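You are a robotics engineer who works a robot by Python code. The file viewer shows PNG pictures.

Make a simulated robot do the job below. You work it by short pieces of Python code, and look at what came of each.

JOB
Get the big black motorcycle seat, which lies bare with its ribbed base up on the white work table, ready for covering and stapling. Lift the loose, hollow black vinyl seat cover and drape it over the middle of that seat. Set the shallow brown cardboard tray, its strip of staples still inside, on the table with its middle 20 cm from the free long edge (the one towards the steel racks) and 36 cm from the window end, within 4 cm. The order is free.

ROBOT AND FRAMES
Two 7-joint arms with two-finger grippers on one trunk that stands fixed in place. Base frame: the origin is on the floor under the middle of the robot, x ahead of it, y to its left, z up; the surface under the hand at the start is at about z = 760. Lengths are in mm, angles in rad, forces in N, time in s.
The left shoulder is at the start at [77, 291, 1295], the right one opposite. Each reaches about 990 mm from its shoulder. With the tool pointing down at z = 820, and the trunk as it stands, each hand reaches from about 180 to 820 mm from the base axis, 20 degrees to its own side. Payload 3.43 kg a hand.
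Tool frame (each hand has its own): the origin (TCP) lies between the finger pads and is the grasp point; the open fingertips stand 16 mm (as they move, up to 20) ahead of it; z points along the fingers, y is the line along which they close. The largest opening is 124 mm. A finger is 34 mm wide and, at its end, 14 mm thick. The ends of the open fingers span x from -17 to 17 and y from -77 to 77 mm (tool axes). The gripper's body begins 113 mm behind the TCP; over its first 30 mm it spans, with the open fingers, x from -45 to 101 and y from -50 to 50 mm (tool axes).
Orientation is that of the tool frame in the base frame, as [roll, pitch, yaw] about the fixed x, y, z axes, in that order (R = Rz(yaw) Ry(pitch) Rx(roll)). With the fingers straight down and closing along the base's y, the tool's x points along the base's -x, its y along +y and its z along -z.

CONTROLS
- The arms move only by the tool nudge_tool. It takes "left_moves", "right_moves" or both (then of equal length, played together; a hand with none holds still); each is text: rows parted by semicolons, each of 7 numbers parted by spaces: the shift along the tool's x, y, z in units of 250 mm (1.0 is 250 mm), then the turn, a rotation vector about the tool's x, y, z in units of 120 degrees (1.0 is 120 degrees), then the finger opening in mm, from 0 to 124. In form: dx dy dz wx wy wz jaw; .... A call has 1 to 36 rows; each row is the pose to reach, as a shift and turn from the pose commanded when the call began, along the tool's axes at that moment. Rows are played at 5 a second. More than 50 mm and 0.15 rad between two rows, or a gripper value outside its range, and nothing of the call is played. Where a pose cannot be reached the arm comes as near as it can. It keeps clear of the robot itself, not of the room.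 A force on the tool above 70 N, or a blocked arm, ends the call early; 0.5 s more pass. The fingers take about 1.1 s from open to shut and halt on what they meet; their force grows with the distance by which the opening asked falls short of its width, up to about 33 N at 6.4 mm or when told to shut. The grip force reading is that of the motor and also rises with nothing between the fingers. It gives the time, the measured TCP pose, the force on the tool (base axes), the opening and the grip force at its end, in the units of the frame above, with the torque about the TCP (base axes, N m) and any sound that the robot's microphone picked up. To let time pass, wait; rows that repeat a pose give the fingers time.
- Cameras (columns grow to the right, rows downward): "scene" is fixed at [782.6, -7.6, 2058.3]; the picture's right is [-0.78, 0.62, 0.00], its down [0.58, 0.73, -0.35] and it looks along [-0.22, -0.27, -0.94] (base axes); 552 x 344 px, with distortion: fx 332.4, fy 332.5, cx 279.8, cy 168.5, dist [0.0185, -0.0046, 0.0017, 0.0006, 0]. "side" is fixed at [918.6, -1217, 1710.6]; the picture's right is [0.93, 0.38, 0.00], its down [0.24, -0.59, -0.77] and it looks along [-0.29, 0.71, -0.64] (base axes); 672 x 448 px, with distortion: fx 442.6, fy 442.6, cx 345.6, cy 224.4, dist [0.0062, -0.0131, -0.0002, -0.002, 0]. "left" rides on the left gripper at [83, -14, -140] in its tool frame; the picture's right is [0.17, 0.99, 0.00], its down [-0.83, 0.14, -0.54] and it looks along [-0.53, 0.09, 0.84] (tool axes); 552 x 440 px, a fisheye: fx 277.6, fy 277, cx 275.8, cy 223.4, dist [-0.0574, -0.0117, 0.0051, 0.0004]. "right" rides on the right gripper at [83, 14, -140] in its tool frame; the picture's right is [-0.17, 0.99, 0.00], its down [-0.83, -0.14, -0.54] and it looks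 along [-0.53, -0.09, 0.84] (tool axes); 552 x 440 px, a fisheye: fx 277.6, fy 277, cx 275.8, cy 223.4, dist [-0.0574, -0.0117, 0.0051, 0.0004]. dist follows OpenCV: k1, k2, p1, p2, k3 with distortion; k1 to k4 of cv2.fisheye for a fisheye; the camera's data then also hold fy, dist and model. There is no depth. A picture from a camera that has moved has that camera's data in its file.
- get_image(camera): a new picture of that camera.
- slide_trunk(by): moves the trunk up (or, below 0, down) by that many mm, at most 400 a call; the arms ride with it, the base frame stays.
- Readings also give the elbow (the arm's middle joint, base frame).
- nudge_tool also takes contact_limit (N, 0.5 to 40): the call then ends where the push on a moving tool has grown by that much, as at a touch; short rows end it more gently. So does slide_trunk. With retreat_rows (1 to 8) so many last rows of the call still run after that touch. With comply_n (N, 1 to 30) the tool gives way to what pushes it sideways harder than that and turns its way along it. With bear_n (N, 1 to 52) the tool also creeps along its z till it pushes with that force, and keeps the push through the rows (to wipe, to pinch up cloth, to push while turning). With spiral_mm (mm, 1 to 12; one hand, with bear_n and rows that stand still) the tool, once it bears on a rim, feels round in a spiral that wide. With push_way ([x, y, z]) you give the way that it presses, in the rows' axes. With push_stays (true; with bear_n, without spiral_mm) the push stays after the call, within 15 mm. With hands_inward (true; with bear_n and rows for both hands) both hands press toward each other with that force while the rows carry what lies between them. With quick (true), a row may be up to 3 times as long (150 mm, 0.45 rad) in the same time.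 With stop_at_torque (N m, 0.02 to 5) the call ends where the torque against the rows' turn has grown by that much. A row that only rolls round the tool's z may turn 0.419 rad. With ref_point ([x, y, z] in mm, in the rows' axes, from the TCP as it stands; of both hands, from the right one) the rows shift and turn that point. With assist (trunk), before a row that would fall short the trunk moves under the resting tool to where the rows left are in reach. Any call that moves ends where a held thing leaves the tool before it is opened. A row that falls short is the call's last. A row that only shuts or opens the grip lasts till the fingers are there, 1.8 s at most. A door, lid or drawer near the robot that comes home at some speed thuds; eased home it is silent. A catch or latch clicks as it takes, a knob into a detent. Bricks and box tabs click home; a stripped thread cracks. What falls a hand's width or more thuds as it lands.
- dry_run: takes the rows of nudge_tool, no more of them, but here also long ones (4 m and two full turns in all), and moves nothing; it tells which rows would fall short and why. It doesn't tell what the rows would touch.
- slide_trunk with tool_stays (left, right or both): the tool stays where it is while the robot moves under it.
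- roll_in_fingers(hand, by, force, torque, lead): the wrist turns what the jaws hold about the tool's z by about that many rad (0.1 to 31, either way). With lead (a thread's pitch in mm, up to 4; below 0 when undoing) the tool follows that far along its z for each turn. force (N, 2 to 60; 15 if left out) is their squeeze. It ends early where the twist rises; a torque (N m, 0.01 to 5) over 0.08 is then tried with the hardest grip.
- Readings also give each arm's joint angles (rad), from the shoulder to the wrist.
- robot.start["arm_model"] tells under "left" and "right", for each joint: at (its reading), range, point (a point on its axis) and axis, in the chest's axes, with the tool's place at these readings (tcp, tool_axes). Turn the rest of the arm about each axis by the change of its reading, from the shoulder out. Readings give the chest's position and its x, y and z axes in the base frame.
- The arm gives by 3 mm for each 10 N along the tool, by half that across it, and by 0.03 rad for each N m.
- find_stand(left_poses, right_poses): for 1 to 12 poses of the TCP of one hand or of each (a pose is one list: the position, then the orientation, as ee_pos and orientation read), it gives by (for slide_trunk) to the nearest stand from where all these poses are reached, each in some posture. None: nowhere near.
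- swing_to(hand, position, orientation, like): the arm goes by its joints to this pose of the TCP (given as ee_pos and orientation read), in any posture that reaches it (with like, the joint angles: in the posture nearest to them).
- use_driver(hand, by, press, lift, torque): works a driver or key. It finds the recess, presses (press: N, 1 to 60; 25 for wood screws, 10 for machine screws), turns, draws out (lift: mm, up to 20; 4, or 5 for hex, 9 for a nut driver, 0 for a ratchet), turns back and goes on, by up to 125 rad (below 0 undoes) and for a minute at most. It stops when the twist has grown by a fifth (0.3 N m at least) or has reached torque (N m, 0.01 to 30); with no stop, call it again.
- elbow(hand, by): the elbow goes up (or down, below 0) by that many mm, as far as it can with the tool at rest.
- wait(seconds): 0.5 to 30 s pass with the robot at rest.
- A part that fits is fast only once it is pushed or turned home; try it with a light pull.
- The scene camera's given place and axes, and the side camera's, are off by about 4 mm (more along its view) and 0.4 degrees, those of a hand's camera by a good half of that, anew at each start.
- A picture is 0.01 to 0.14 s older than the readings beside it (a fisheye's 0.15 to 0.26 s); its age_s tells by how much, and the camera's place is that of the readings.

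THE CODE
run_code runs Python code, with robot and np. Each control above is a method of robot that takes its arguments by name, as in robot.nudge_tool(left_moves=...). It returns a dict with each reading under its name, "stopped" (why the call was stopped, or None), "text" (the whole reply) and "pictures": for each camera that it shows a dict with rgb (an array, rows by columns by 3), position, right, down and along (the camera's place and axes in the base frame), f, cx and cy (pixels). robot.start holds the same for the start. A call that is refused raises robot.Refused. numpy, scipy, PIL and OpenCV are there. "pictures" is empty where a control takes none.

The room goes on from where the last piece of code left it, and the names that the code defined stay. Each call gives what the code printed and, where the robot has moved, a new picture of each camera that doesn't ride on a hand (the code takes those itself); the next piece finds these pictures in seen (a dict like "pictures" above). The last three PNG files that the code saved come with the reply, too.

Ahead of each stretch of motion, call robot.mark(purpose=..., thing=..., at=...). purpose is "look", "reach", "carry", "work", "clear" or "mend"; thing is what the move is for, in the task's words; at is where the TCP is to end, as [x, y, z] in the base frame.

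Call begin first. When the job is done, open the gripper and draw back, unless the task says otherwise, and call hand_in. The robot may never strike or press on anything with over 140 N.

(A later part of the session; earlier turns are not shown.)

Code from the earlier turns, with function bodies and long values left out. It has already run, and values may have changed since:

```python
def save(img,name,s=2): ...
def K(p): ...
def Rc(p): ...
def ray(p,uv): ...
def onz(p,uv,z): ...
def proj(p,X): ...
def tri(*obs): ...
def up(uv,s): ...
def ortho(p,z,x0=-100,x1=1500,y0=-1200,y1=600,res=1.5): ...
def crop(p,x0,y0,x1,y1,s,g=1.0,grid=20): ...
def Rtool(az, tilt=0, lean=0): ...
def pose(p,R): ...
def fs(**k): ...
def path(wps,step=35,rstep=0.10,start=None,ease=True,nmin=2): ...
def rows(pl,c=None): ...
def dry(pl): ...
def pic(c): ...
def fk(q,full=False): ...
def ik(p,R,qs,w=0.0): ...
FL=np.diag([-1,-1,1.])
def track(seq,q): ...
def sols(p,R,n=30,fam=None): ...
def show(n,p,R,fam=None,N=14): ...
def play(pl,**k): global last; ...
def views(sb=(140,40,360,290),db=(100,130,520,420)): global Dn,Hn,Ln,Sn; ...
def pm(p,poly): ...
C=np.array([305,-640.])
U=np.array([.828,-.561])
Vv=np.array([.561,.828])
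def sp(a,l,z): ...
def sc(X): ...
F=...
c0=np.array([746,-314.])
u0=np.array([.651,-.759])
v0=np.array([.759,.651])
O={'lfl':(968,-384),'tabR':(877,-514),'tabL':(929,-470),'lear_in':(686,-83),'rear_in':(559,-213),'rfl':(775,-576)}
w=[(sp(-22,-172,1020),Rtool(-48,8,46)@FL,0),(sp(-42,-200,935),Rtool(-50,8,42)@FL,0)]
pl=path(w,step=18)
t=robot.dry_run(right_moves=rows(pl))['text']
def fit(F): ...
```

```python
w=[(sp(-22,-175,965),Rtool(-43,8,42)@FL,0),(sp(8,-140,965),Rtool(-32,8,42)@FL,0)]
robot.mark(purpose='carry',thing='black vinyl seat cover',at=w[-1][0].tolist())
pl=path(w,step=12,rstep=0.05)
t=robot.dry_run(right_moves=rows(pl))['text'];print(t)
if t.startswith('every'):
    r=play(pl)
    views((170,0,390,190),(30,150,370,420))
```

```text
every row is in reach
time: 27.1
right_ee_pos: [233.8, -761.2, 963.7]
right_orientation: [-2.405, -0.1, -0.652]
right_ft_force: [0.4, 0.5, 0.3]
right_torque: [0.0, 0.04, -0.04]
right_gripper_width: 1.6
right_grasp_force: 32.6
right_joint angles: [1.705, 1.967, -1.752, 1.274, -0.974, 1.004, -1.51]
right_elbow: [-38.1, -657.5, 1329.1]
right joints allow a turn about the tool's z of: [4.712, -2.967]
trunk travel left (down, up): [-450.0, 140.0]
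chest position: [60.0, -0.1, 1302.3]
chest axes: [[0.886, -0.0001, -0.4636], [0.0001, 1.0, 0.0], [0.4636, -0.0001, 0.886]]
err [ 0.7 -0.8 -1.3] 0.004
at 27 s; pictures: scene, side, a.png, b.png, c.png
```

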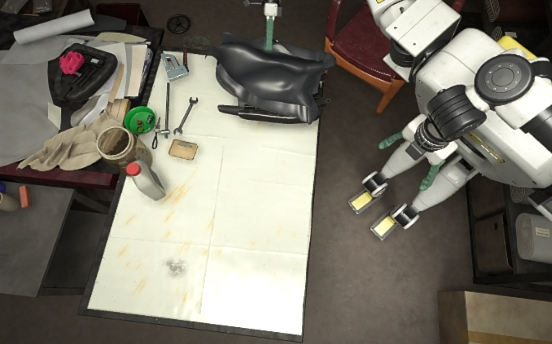

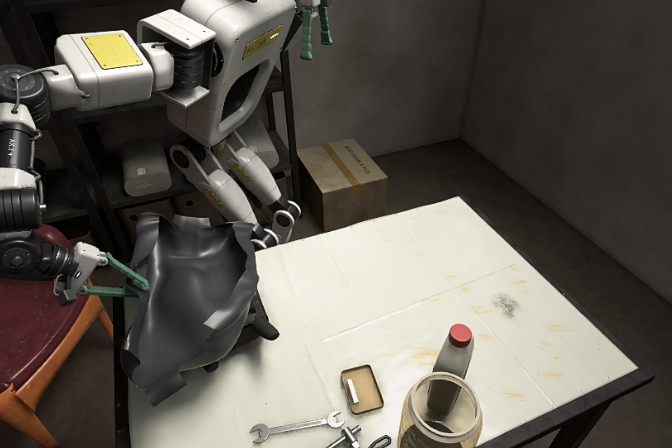

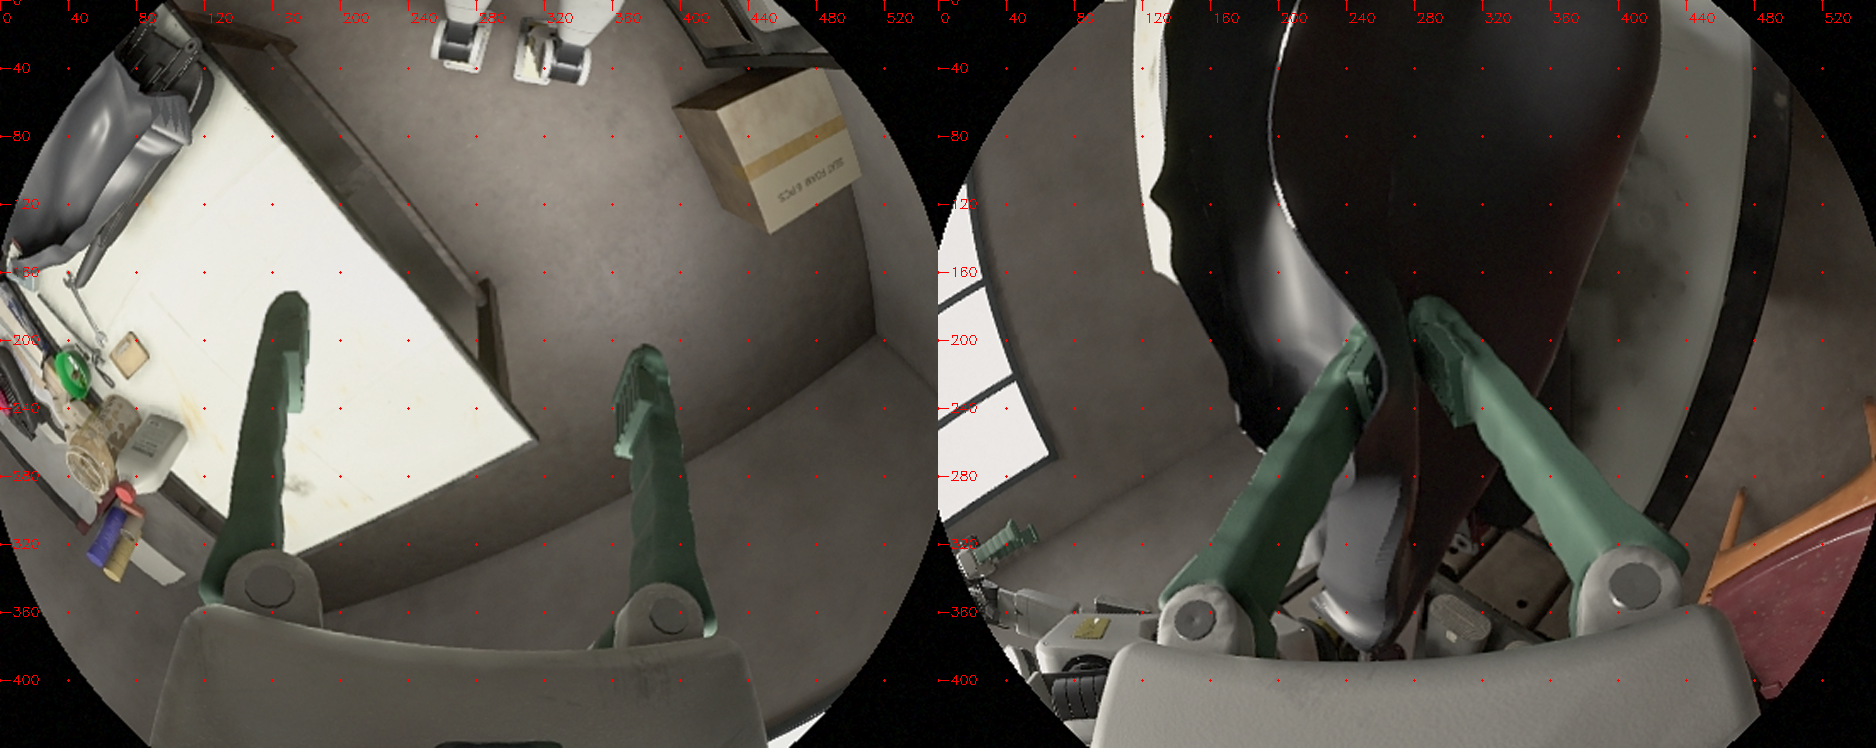

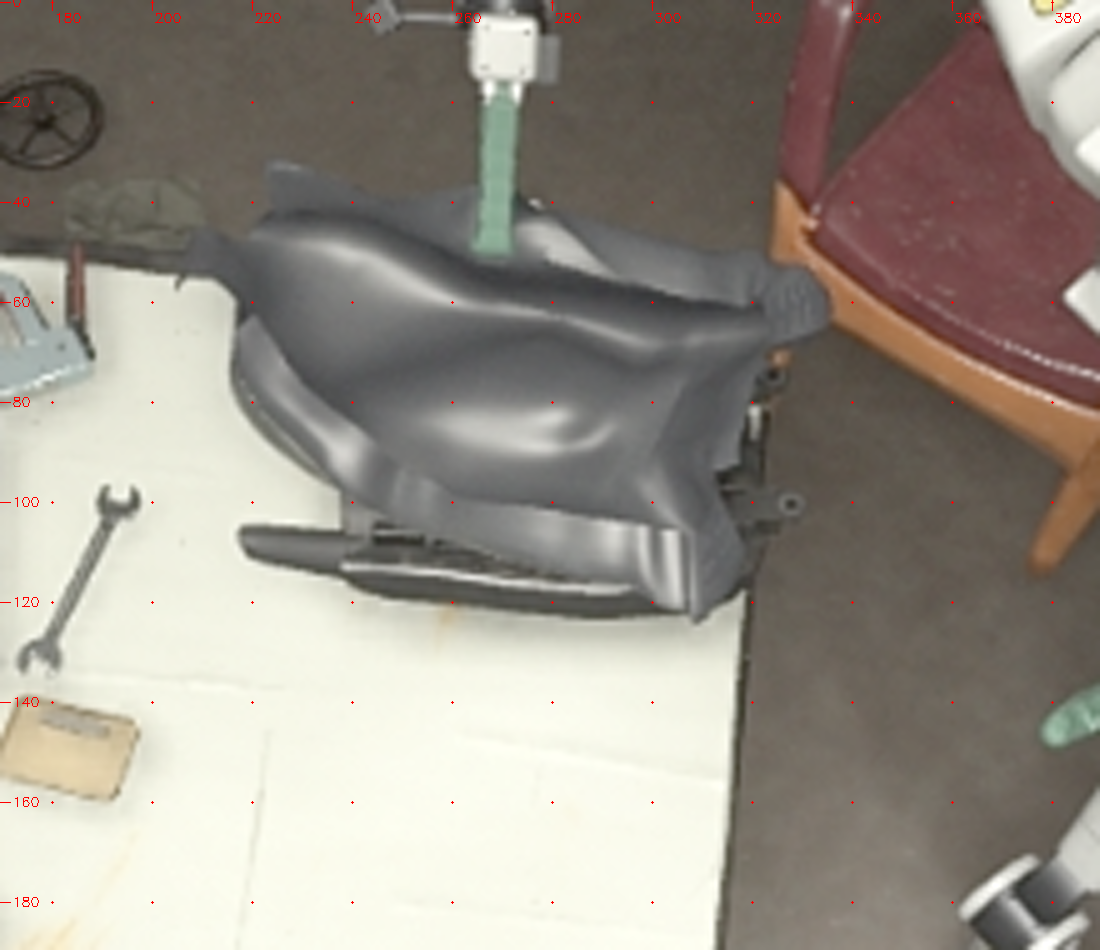

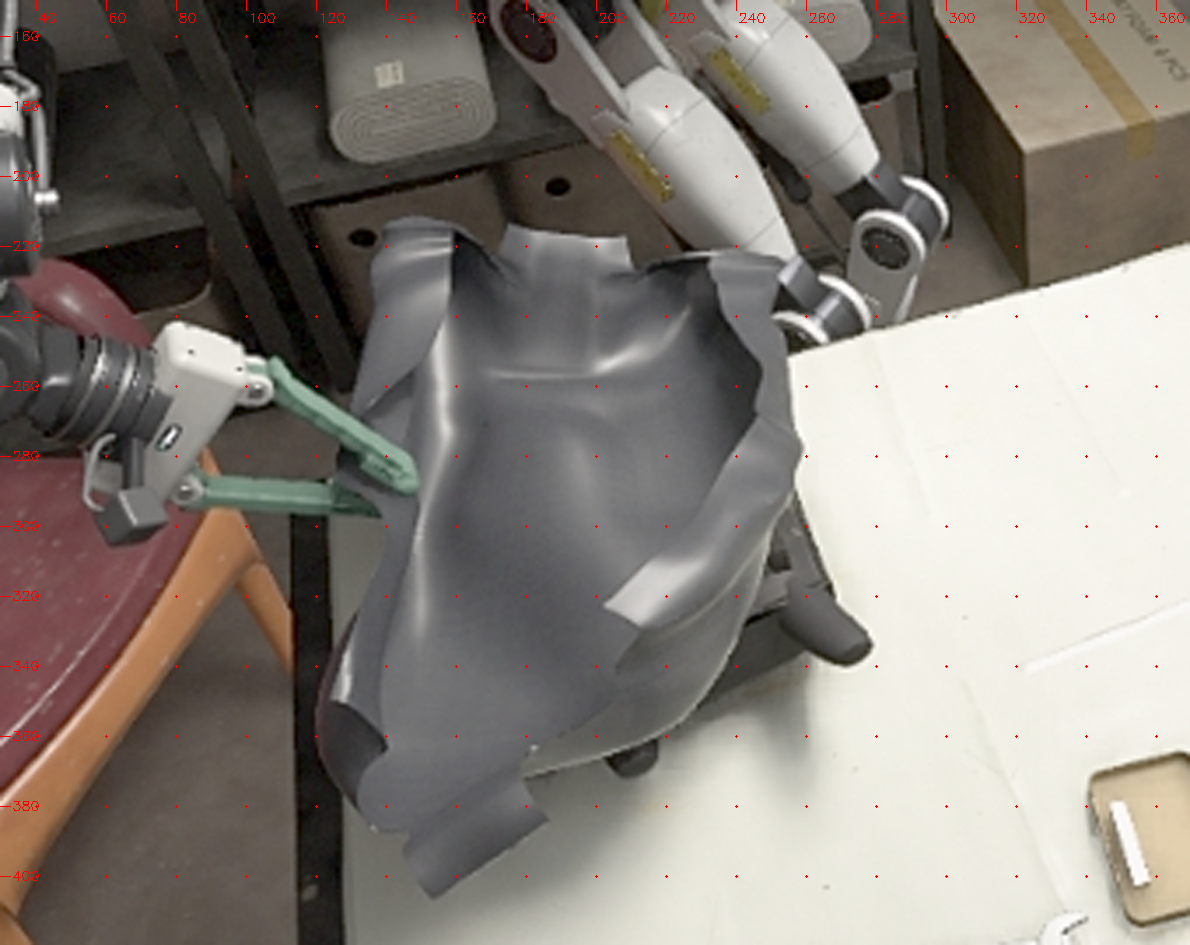

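```python
w=[(sp(8,-70,1110),Rtool(-37,8,48)@FL,0),(sp(5,50,1240),Rtool(-40,8,52)@FL,0),(sp(5,170,1275),Rtool(-42,8,54)@FL,0)]
w2=[(sp(5,155,1215),Rtool(-42,8,54)@FL,0),(sp(10,70,1155),Rtool(-42,8,52)@FL,0),(sp(15,-30,1100),Rtool(-42,8,48)@FL,0),(sp(20,-110,1020),Rtool(-42,8,44)@FL,0)]
pl=path(w,step=24)
t=robot.dry_run(right_moves=rows(pl))['text'];print(t)
t2=robot.dry_run(right_moves=rows(path(w+w2,step=30)))['text'];print(t2)
if t.startswith('every') and t2.startswith('every'):
    robot.mark(purpose='mend',thing='black vinyl seat cover',at=w[-1][0].tolist())
    r=play(pl)
    views((170,0,390,190),(60,80,400,400))
```

```text
every row is in reach
every row is in reach
time: 32.6
right_ee_pos: [406.3, -501.5, 1274.3]
right_orientation: [-2.195, -0.085, -0.85]
right_ft_force: [-0.4, -0.4, -1.2]
right_torque: [-0.05, -0.01, -0.02]
right_gripper_width: 1.6
right_grasp_force: 33.3
right_joint angles: [2.089, 1.979, -0.967, 2.168, -1.096, 0.649, -0.148]
right_elbow: [-51.7, -655.9, 1306.9]
right joints allow a turn about the tool's z of: [3.142, -2.793]
trunk travel left (down, up): [-450.0, 140.0]
chest position: [60.3, 0.4, 1303.8]
chest axes: [[0.8868, 0.0, -0.4622], [0.0, 1.0, 0.0], [0.4622, 0.0, 0.8868]]
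err [ 1.8  0.5 -0.7] 0.005
at 33 s; pictures: scene, side, a.png, b.png, c.png
```

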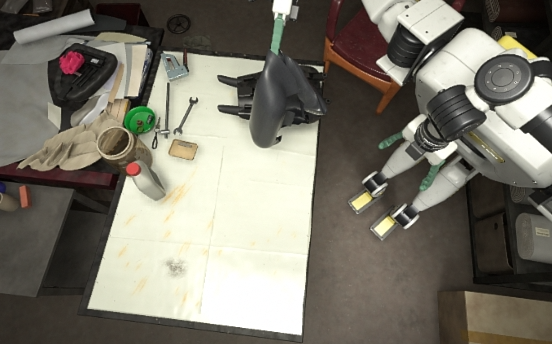

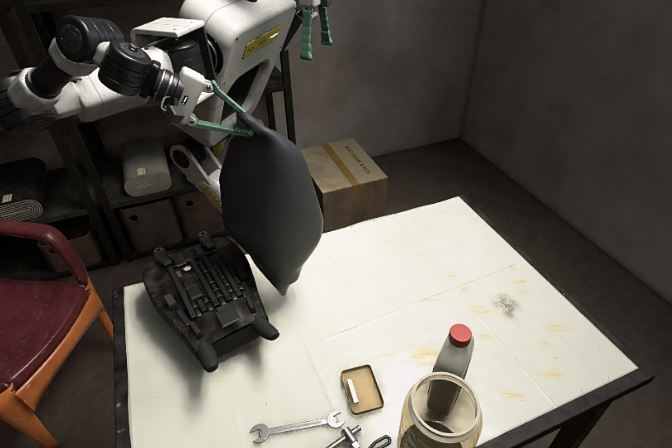

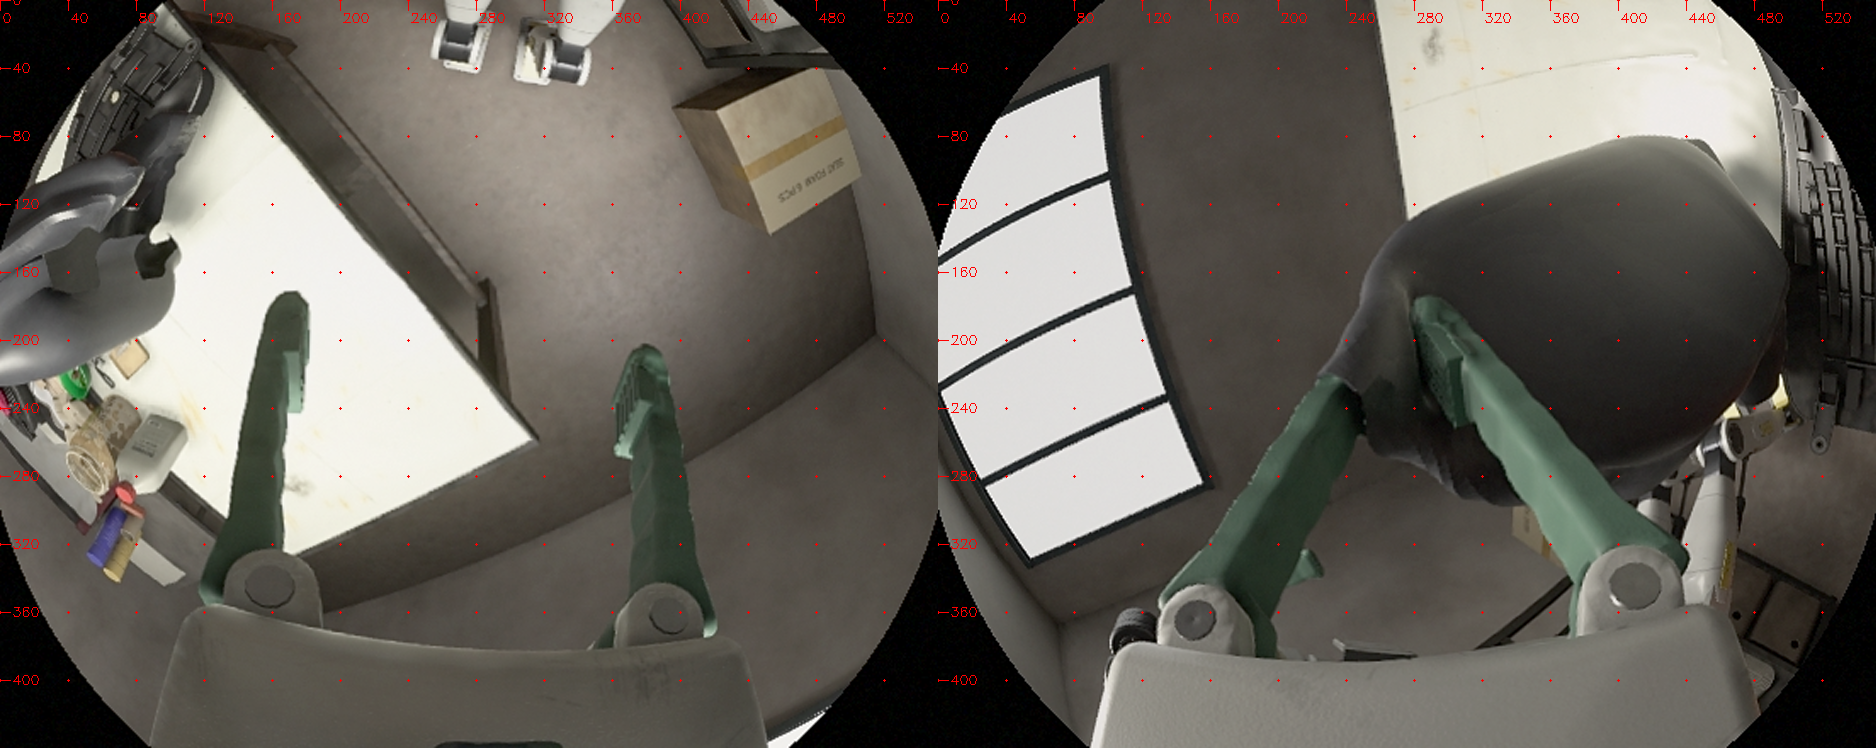

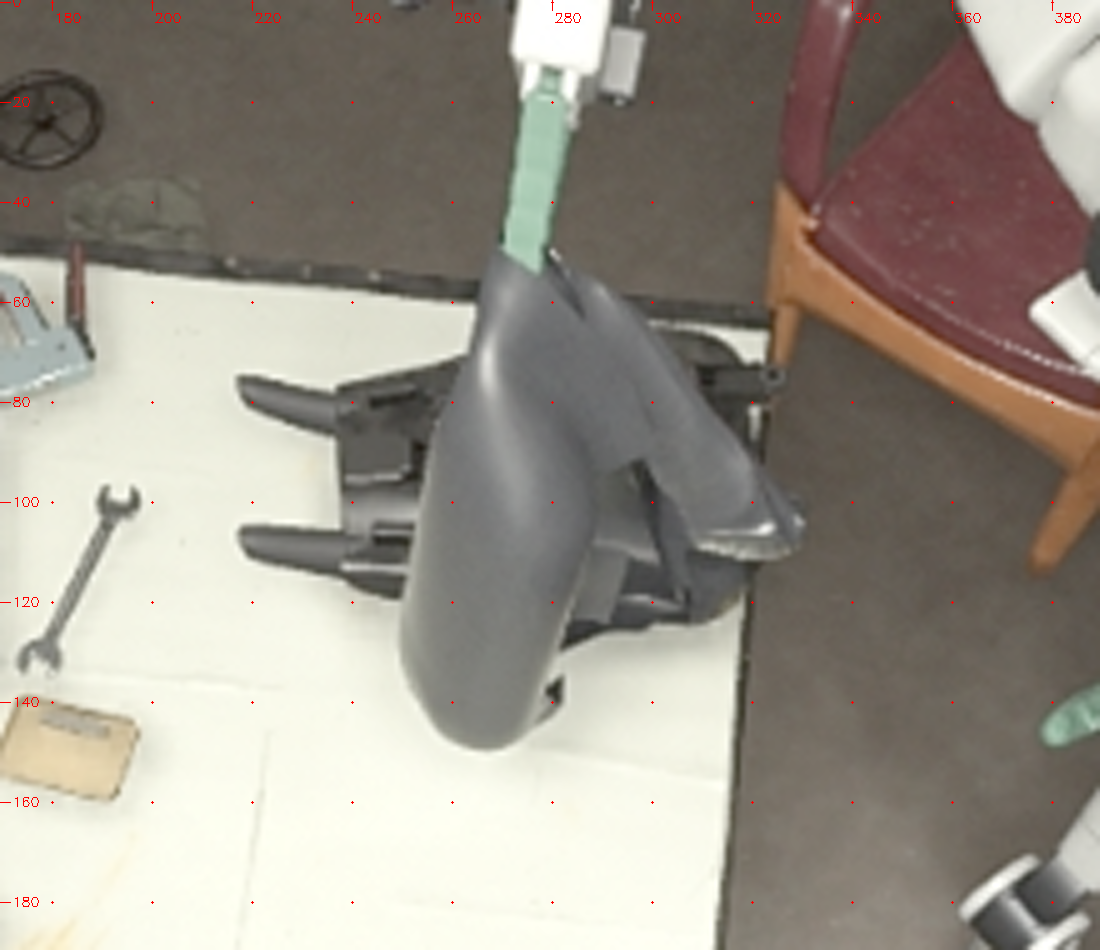

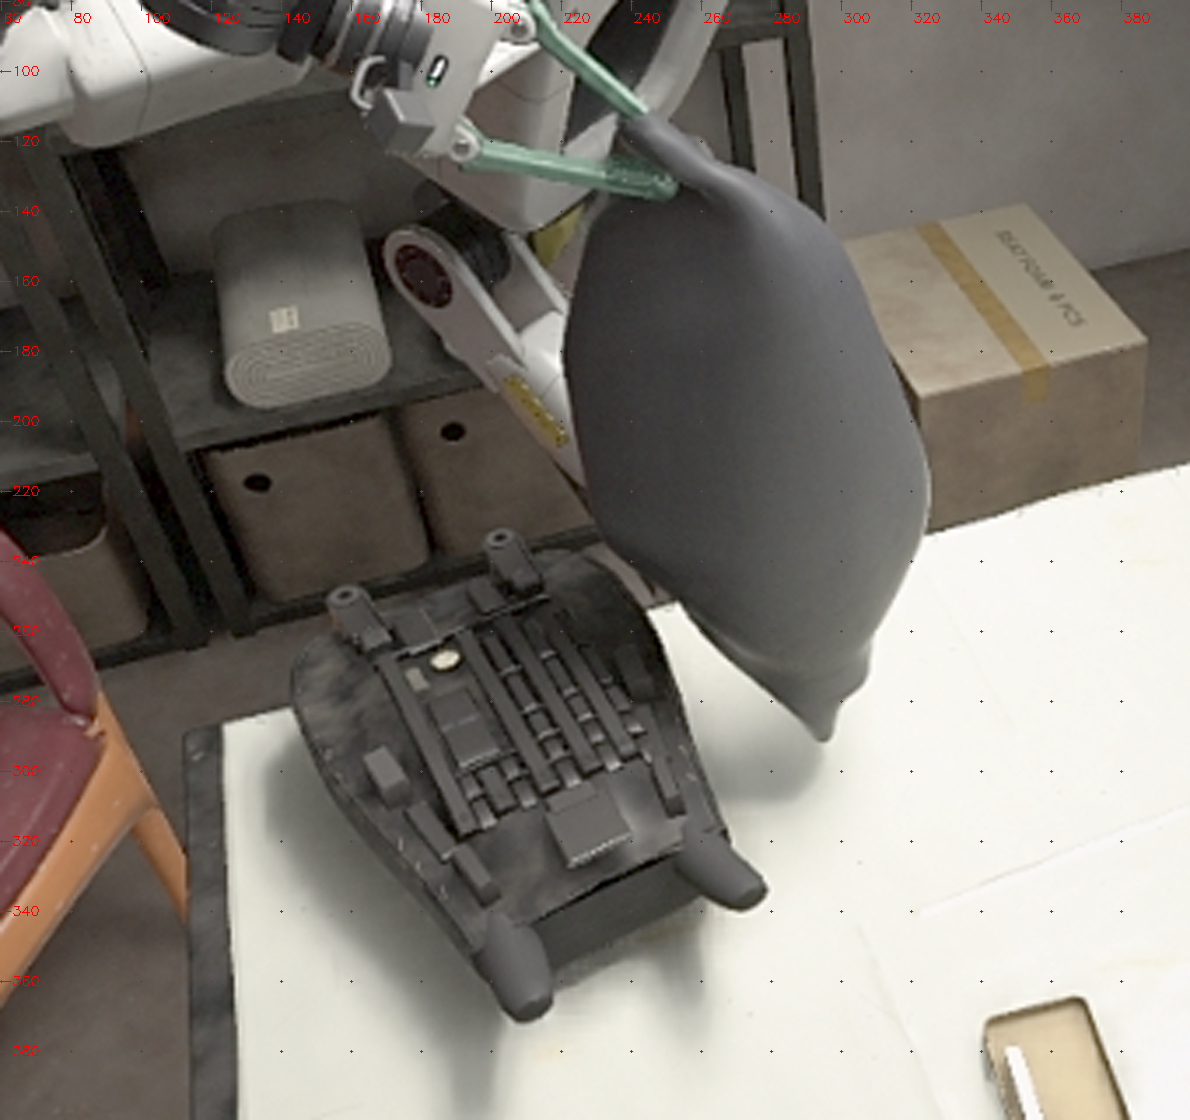

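```python
w2=[(sp(15,182,1228),Rtool(-43,8,54)@FL,0),(sp(18,150,1188),Rtool(-44,8,54)@FL,0),(sp(20,70,1145),Rtool(-43,8,52)@FL,0),(sp(22,-30,1090),Rtool(-42,8,48)@FL,0),(sp(25,-105,1015),Rtool(-41,8,45)@FL,0)]
pl=path(w2,step=20)
t=robot.dry_run(right_moves=rows(pl))['text'];print(t)
if t.startswith('every'):
    robot.mark(purpose='carry',thing='black vinyl seat cover',at=sp(25,-160,930).tolist())
    r=play(pl)
    views((170,0,390,190),(60,130,400,400))
```

```text
every row is in reach
time: 41.2
right_ee_pos: [266.6, -739.8, 1013.7]
right_orientation: [-2.355, -0.105, -0.818]
right_ft_force: [0.3, -0.5, -1.5]
right_torque: [0.01, -0.03, 0.0]
right_gripper_width: 1.6
right_grasp_force: 32.9
right_joint angles: [1.761, 2.103, -1.651, 1.504, -0.859, 0.894, -1.162]
right_elbow: [-81.9, -640.3, 1341.4]
right joints allow a turn about the tool's z of: [4.363, -2.967]
trunk travel left (down, up): [-450.0, 140.0]
chest position: [58.6, 1.0, 1304.4]
chest axes: [[0.8871, 0.0, -0.4616], [0.0, 1.0, 0.0], [0.4616, 0.0, 0.8871]]
err [-0.2  1.2 -1.3] 0.008
at 42 s; pictures: scene, side, a.png, b.png, c.png
```

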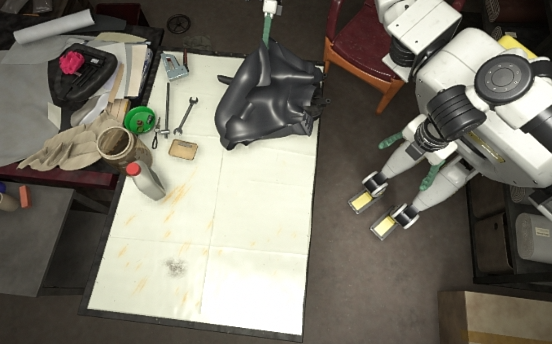

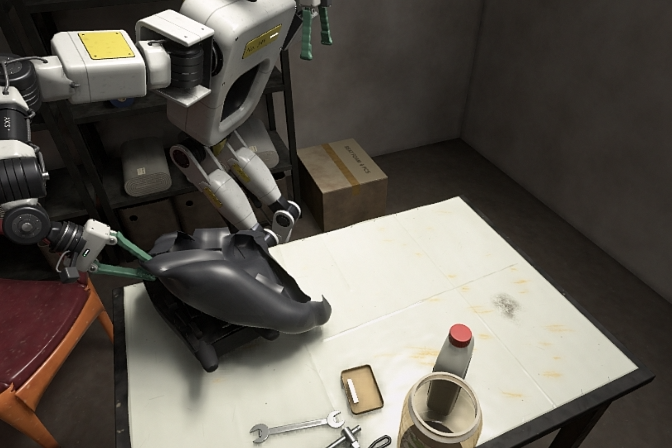

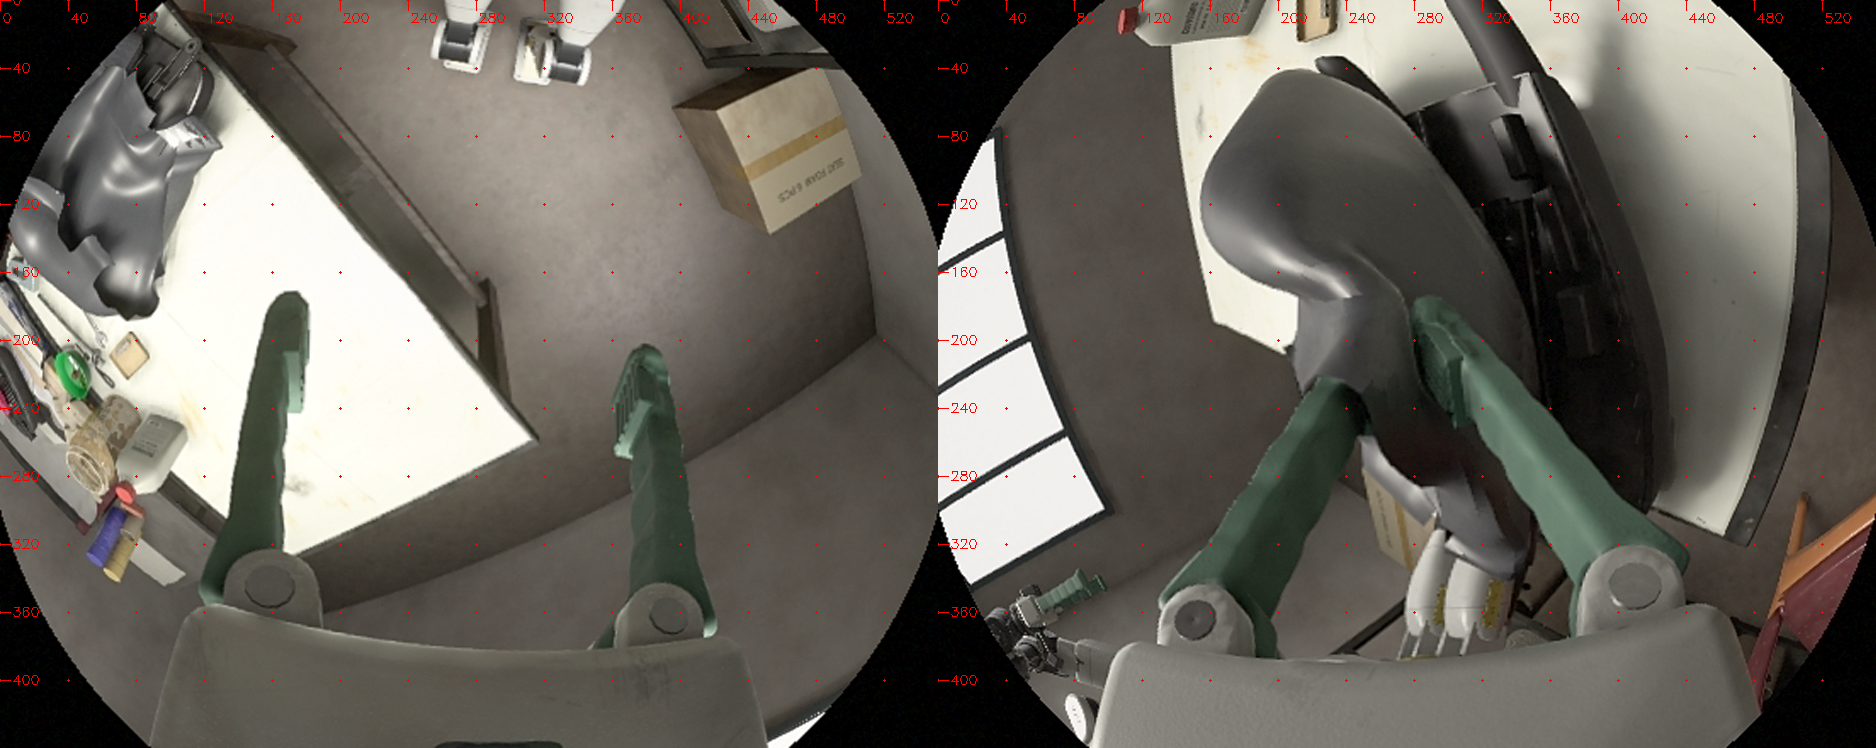

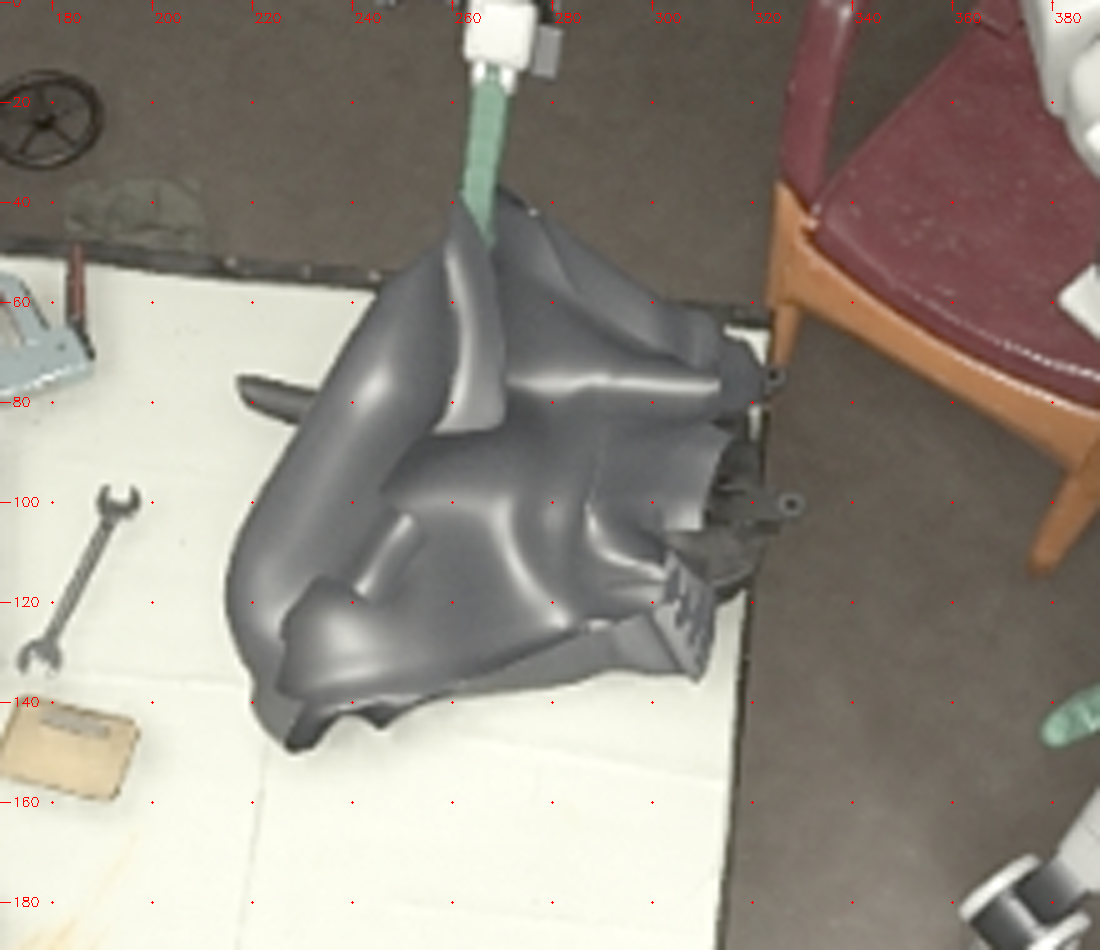

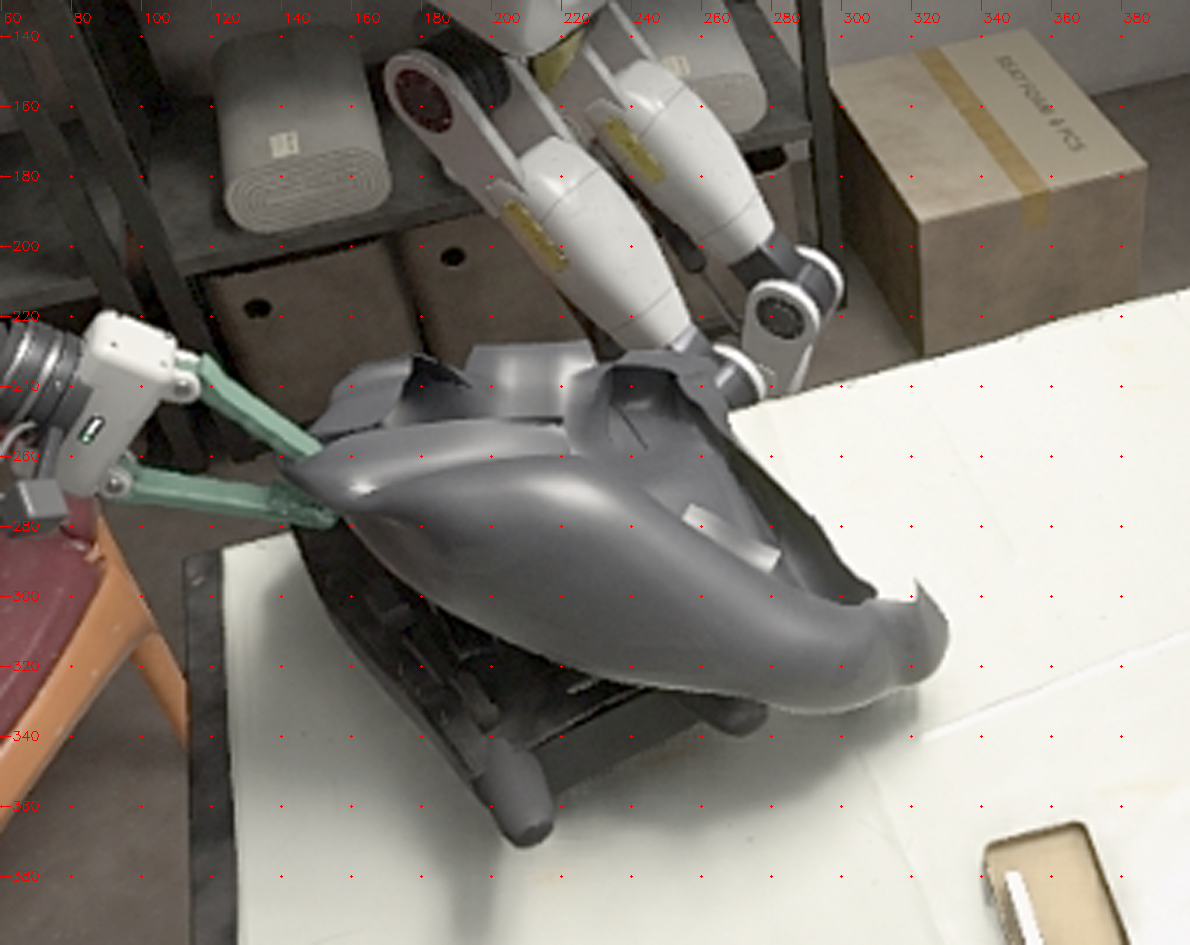

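```python
w=[(sp(20,-138,975),Rtool(-45,8,44)@FL,0),(sp(12,-160,925),Rtool(-50,8,44)@FL,0)]
pl=path(w,step=14)
r=play(pl)
views((170,0,390,190),(30,150,370,420))
```

```text
time: 44.1
right_ee_pos: [225.7, -778.9, 923.5]
right_orientation: [-2.368, -0.099, -0.973]
right_ft_force: [1.8, -0.2, -0.6]
right_torque: [-0.06, -0.03, 0.01]
right_gripper_width: 1.6
right_grasp_force: 33.0
right_joint angles: [1.965, 2.103, -2.002, 1.368, -0.695, 0.846, -1.152]
right_elbow: [-95.2, -636.6, 1292.3]
right joints allow a turn about the tool's z of: [4.538, -2.967]
trunk travel left (down, up): [-450.0, 140.0]
chest position: [60.0, -0.0, 1303.2]
chest axes: [[0.8868, 0.0, -0.4622], [0.0, 1.0, -0.0001], [0.4622, 0.0001, 0.8868]]
err [ 0.5  0.3 -1.5] 0.003
at 45 s; pictures: scene, side, a.png, b.png, c.png
```

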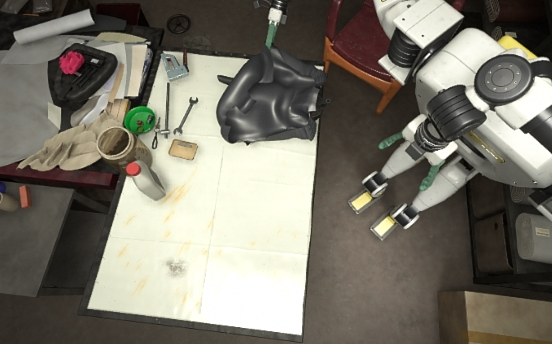

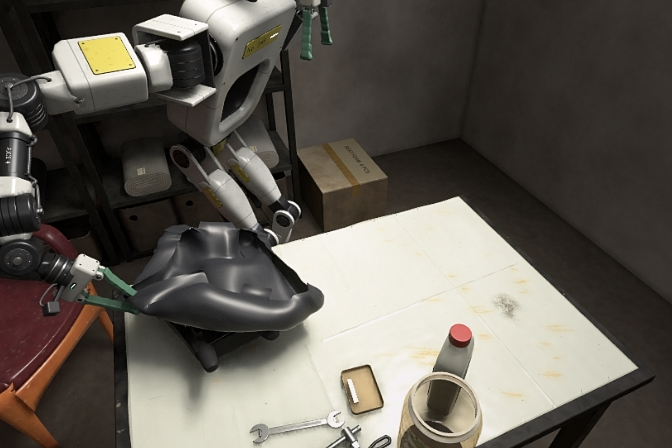

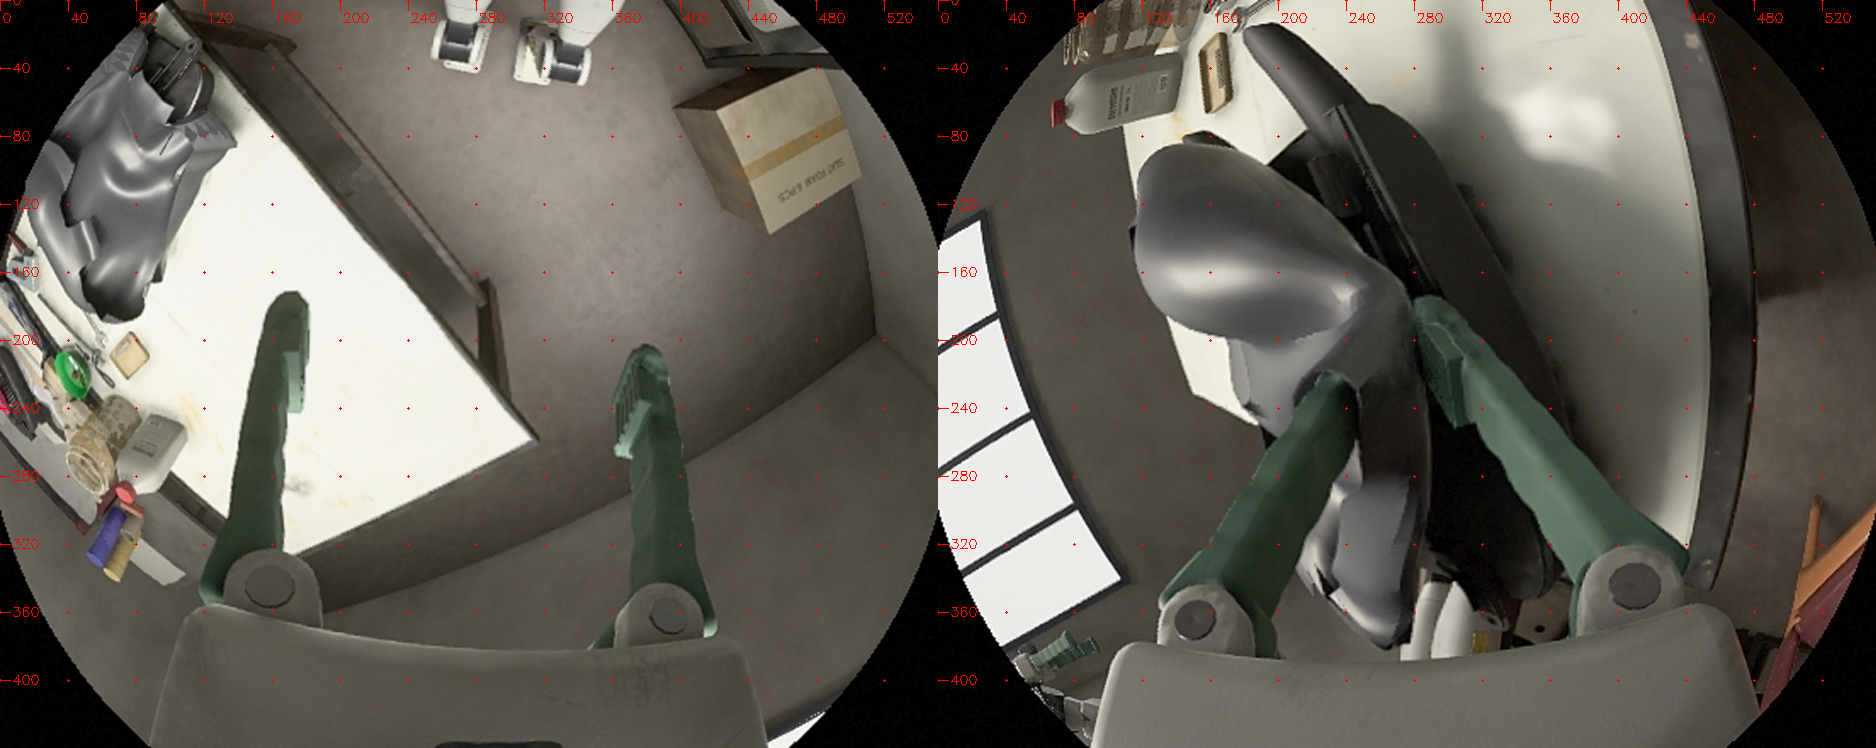

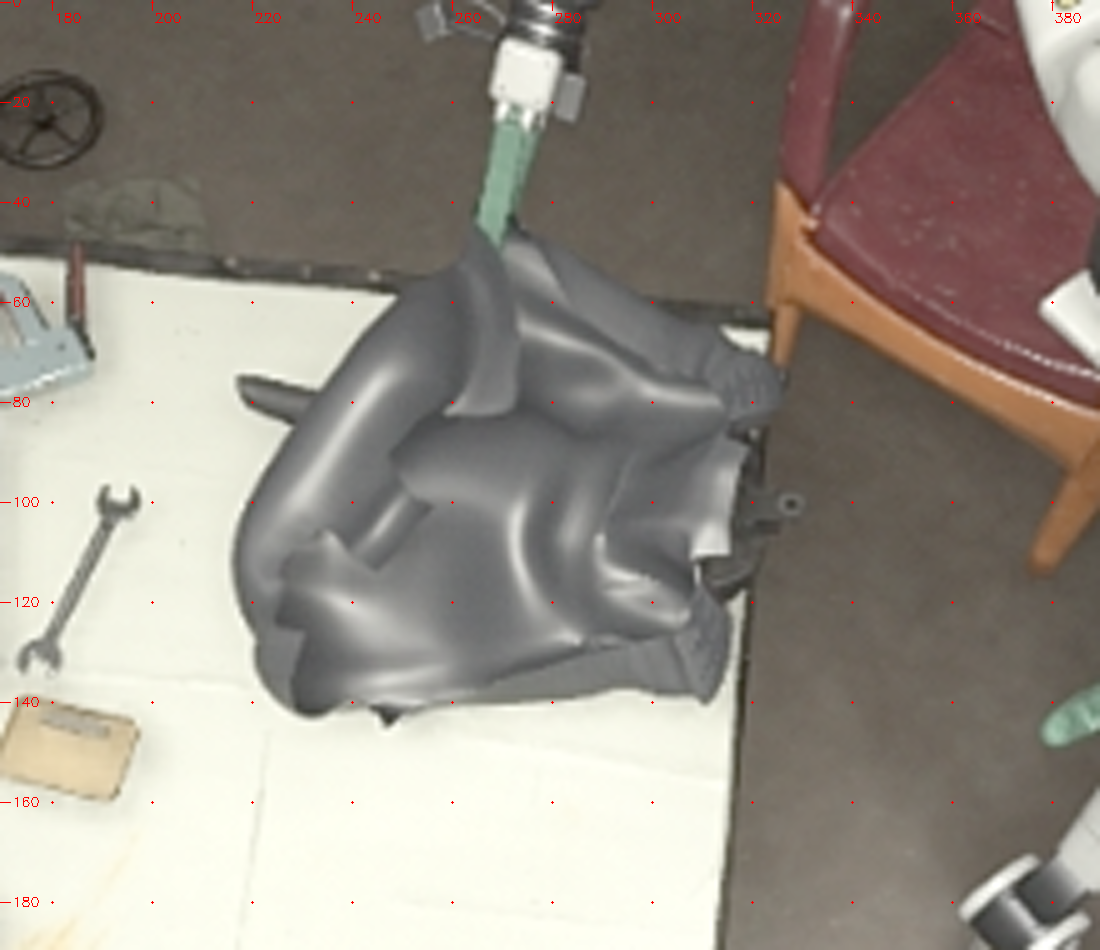

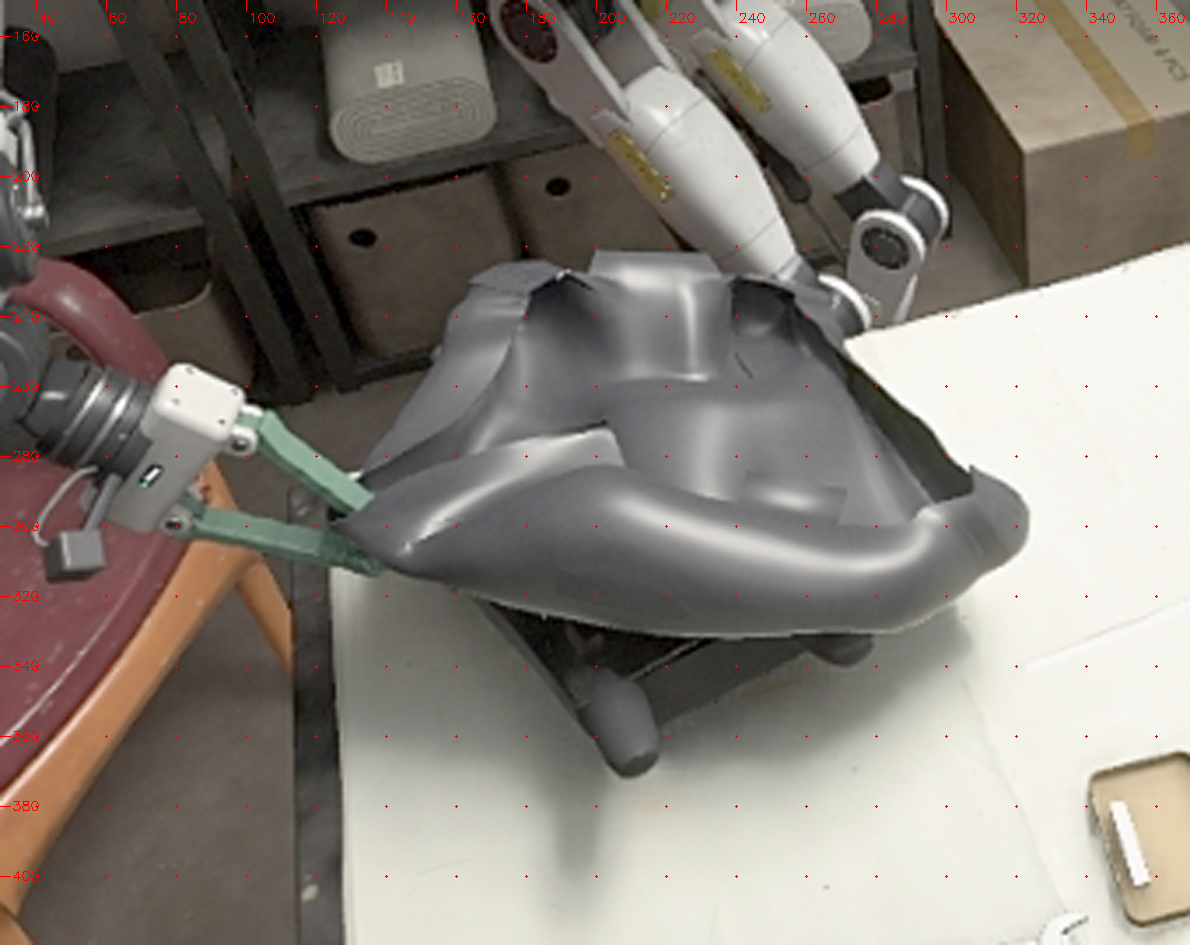

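```python
fit({'lfl':((229,125),(307,283)),'tabR':((256,101),(243,285)),'tabL':((245,113.5),(271,289)),'lear_in':((307,124),(256,233)),'rear_in':((314.5,82),(181,234)),'rfl':((273,81),(204,272)),'ntabR':((319,89),(200,221.5)),'ntabL':((315.5,110.5),(232,222))})
print(last['right_ft_force'])
```

```text
lfl [ 565.3 -589.   940.3] [1.2, 1.2] [187. 188. 940.] rest 198 123
tabR [ 410.7 -627.5  907.8] [2.7, 2.7] [ 81.  70. 908.] rest 237 -31
tabL [ 478.1 -610.5  904.4] [2.5, 2.5] [127. 122. 904.] rest 238 37
lear_in [ 316.1 -426.6  887.7] [3.8, 3.8] [-111.  183.  888.] rest -214 105
rear_in [ 173.  -545.2  925.2] [8.0, 8.0] [-162.    4.  925.] rest -198 -76
rfl [ 312.4 -644.5  932.4] [0.2, 0.2] [  9.   0. 932.] rest 218 -149
ntabR [ 196.9 -497.5  943.7] [1.8, 1.8] [-169.   57.  944.] rest -213 -38
ntabL [ 258.6 -442.3  919.1] [2.0, 2.0] [-149.  138.  919.] rest -218 45
yaw -6.2770975284898265 centre [-29.25775392  93.85307771]
[1.8, -0.2, -0.6]
at 45 s; pictures: none, as the robot has not moved
```

```python
w=[(sp(15,-205,915),Rtool(-50,8,46)@FL,0)]
robot.mark(purpose='carry',thing='black vinyl seat cover',at=w[-1][0].tolist())
pl=path(w,step=10)
r=play(pl)
views((170,0,390,190),(30,150,370,420))
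```

```text
time: 46.3
right_ee_pos: [202.5, -817.5, 913.9]
right_orientation: [-2.338, -0.091, -0.971]
right_ft_force: [-0.1, -0.7, -0.3]
right_torque: [0.01, -0.03, 0.01]
right_gripper_width: 1.6
right_grasp_force: 32.5
right_joint angles: [1.972, 2.012, -2.126, 1.127, -0.639, 1.049, -1.204]
right_elbow: [-63.9, -650.4, 1286.4]
right joints allow a turn about the tool's z of: [4.712, -2.967]
trunk travel left (down, up): [-450.0, 140.0]
chest position: [60.1, -0.2, 1303.2]
chest axes: [[0.8867, 0.0001, -0.4623], [0.0, 1.0, 0.0001], [0.4623, -0.0001, 0.8867]]
err [ 0.1  0.7 -1.1] 0.007
at 47 s; pictures: scene, side, a.png, b.png, c.png
```

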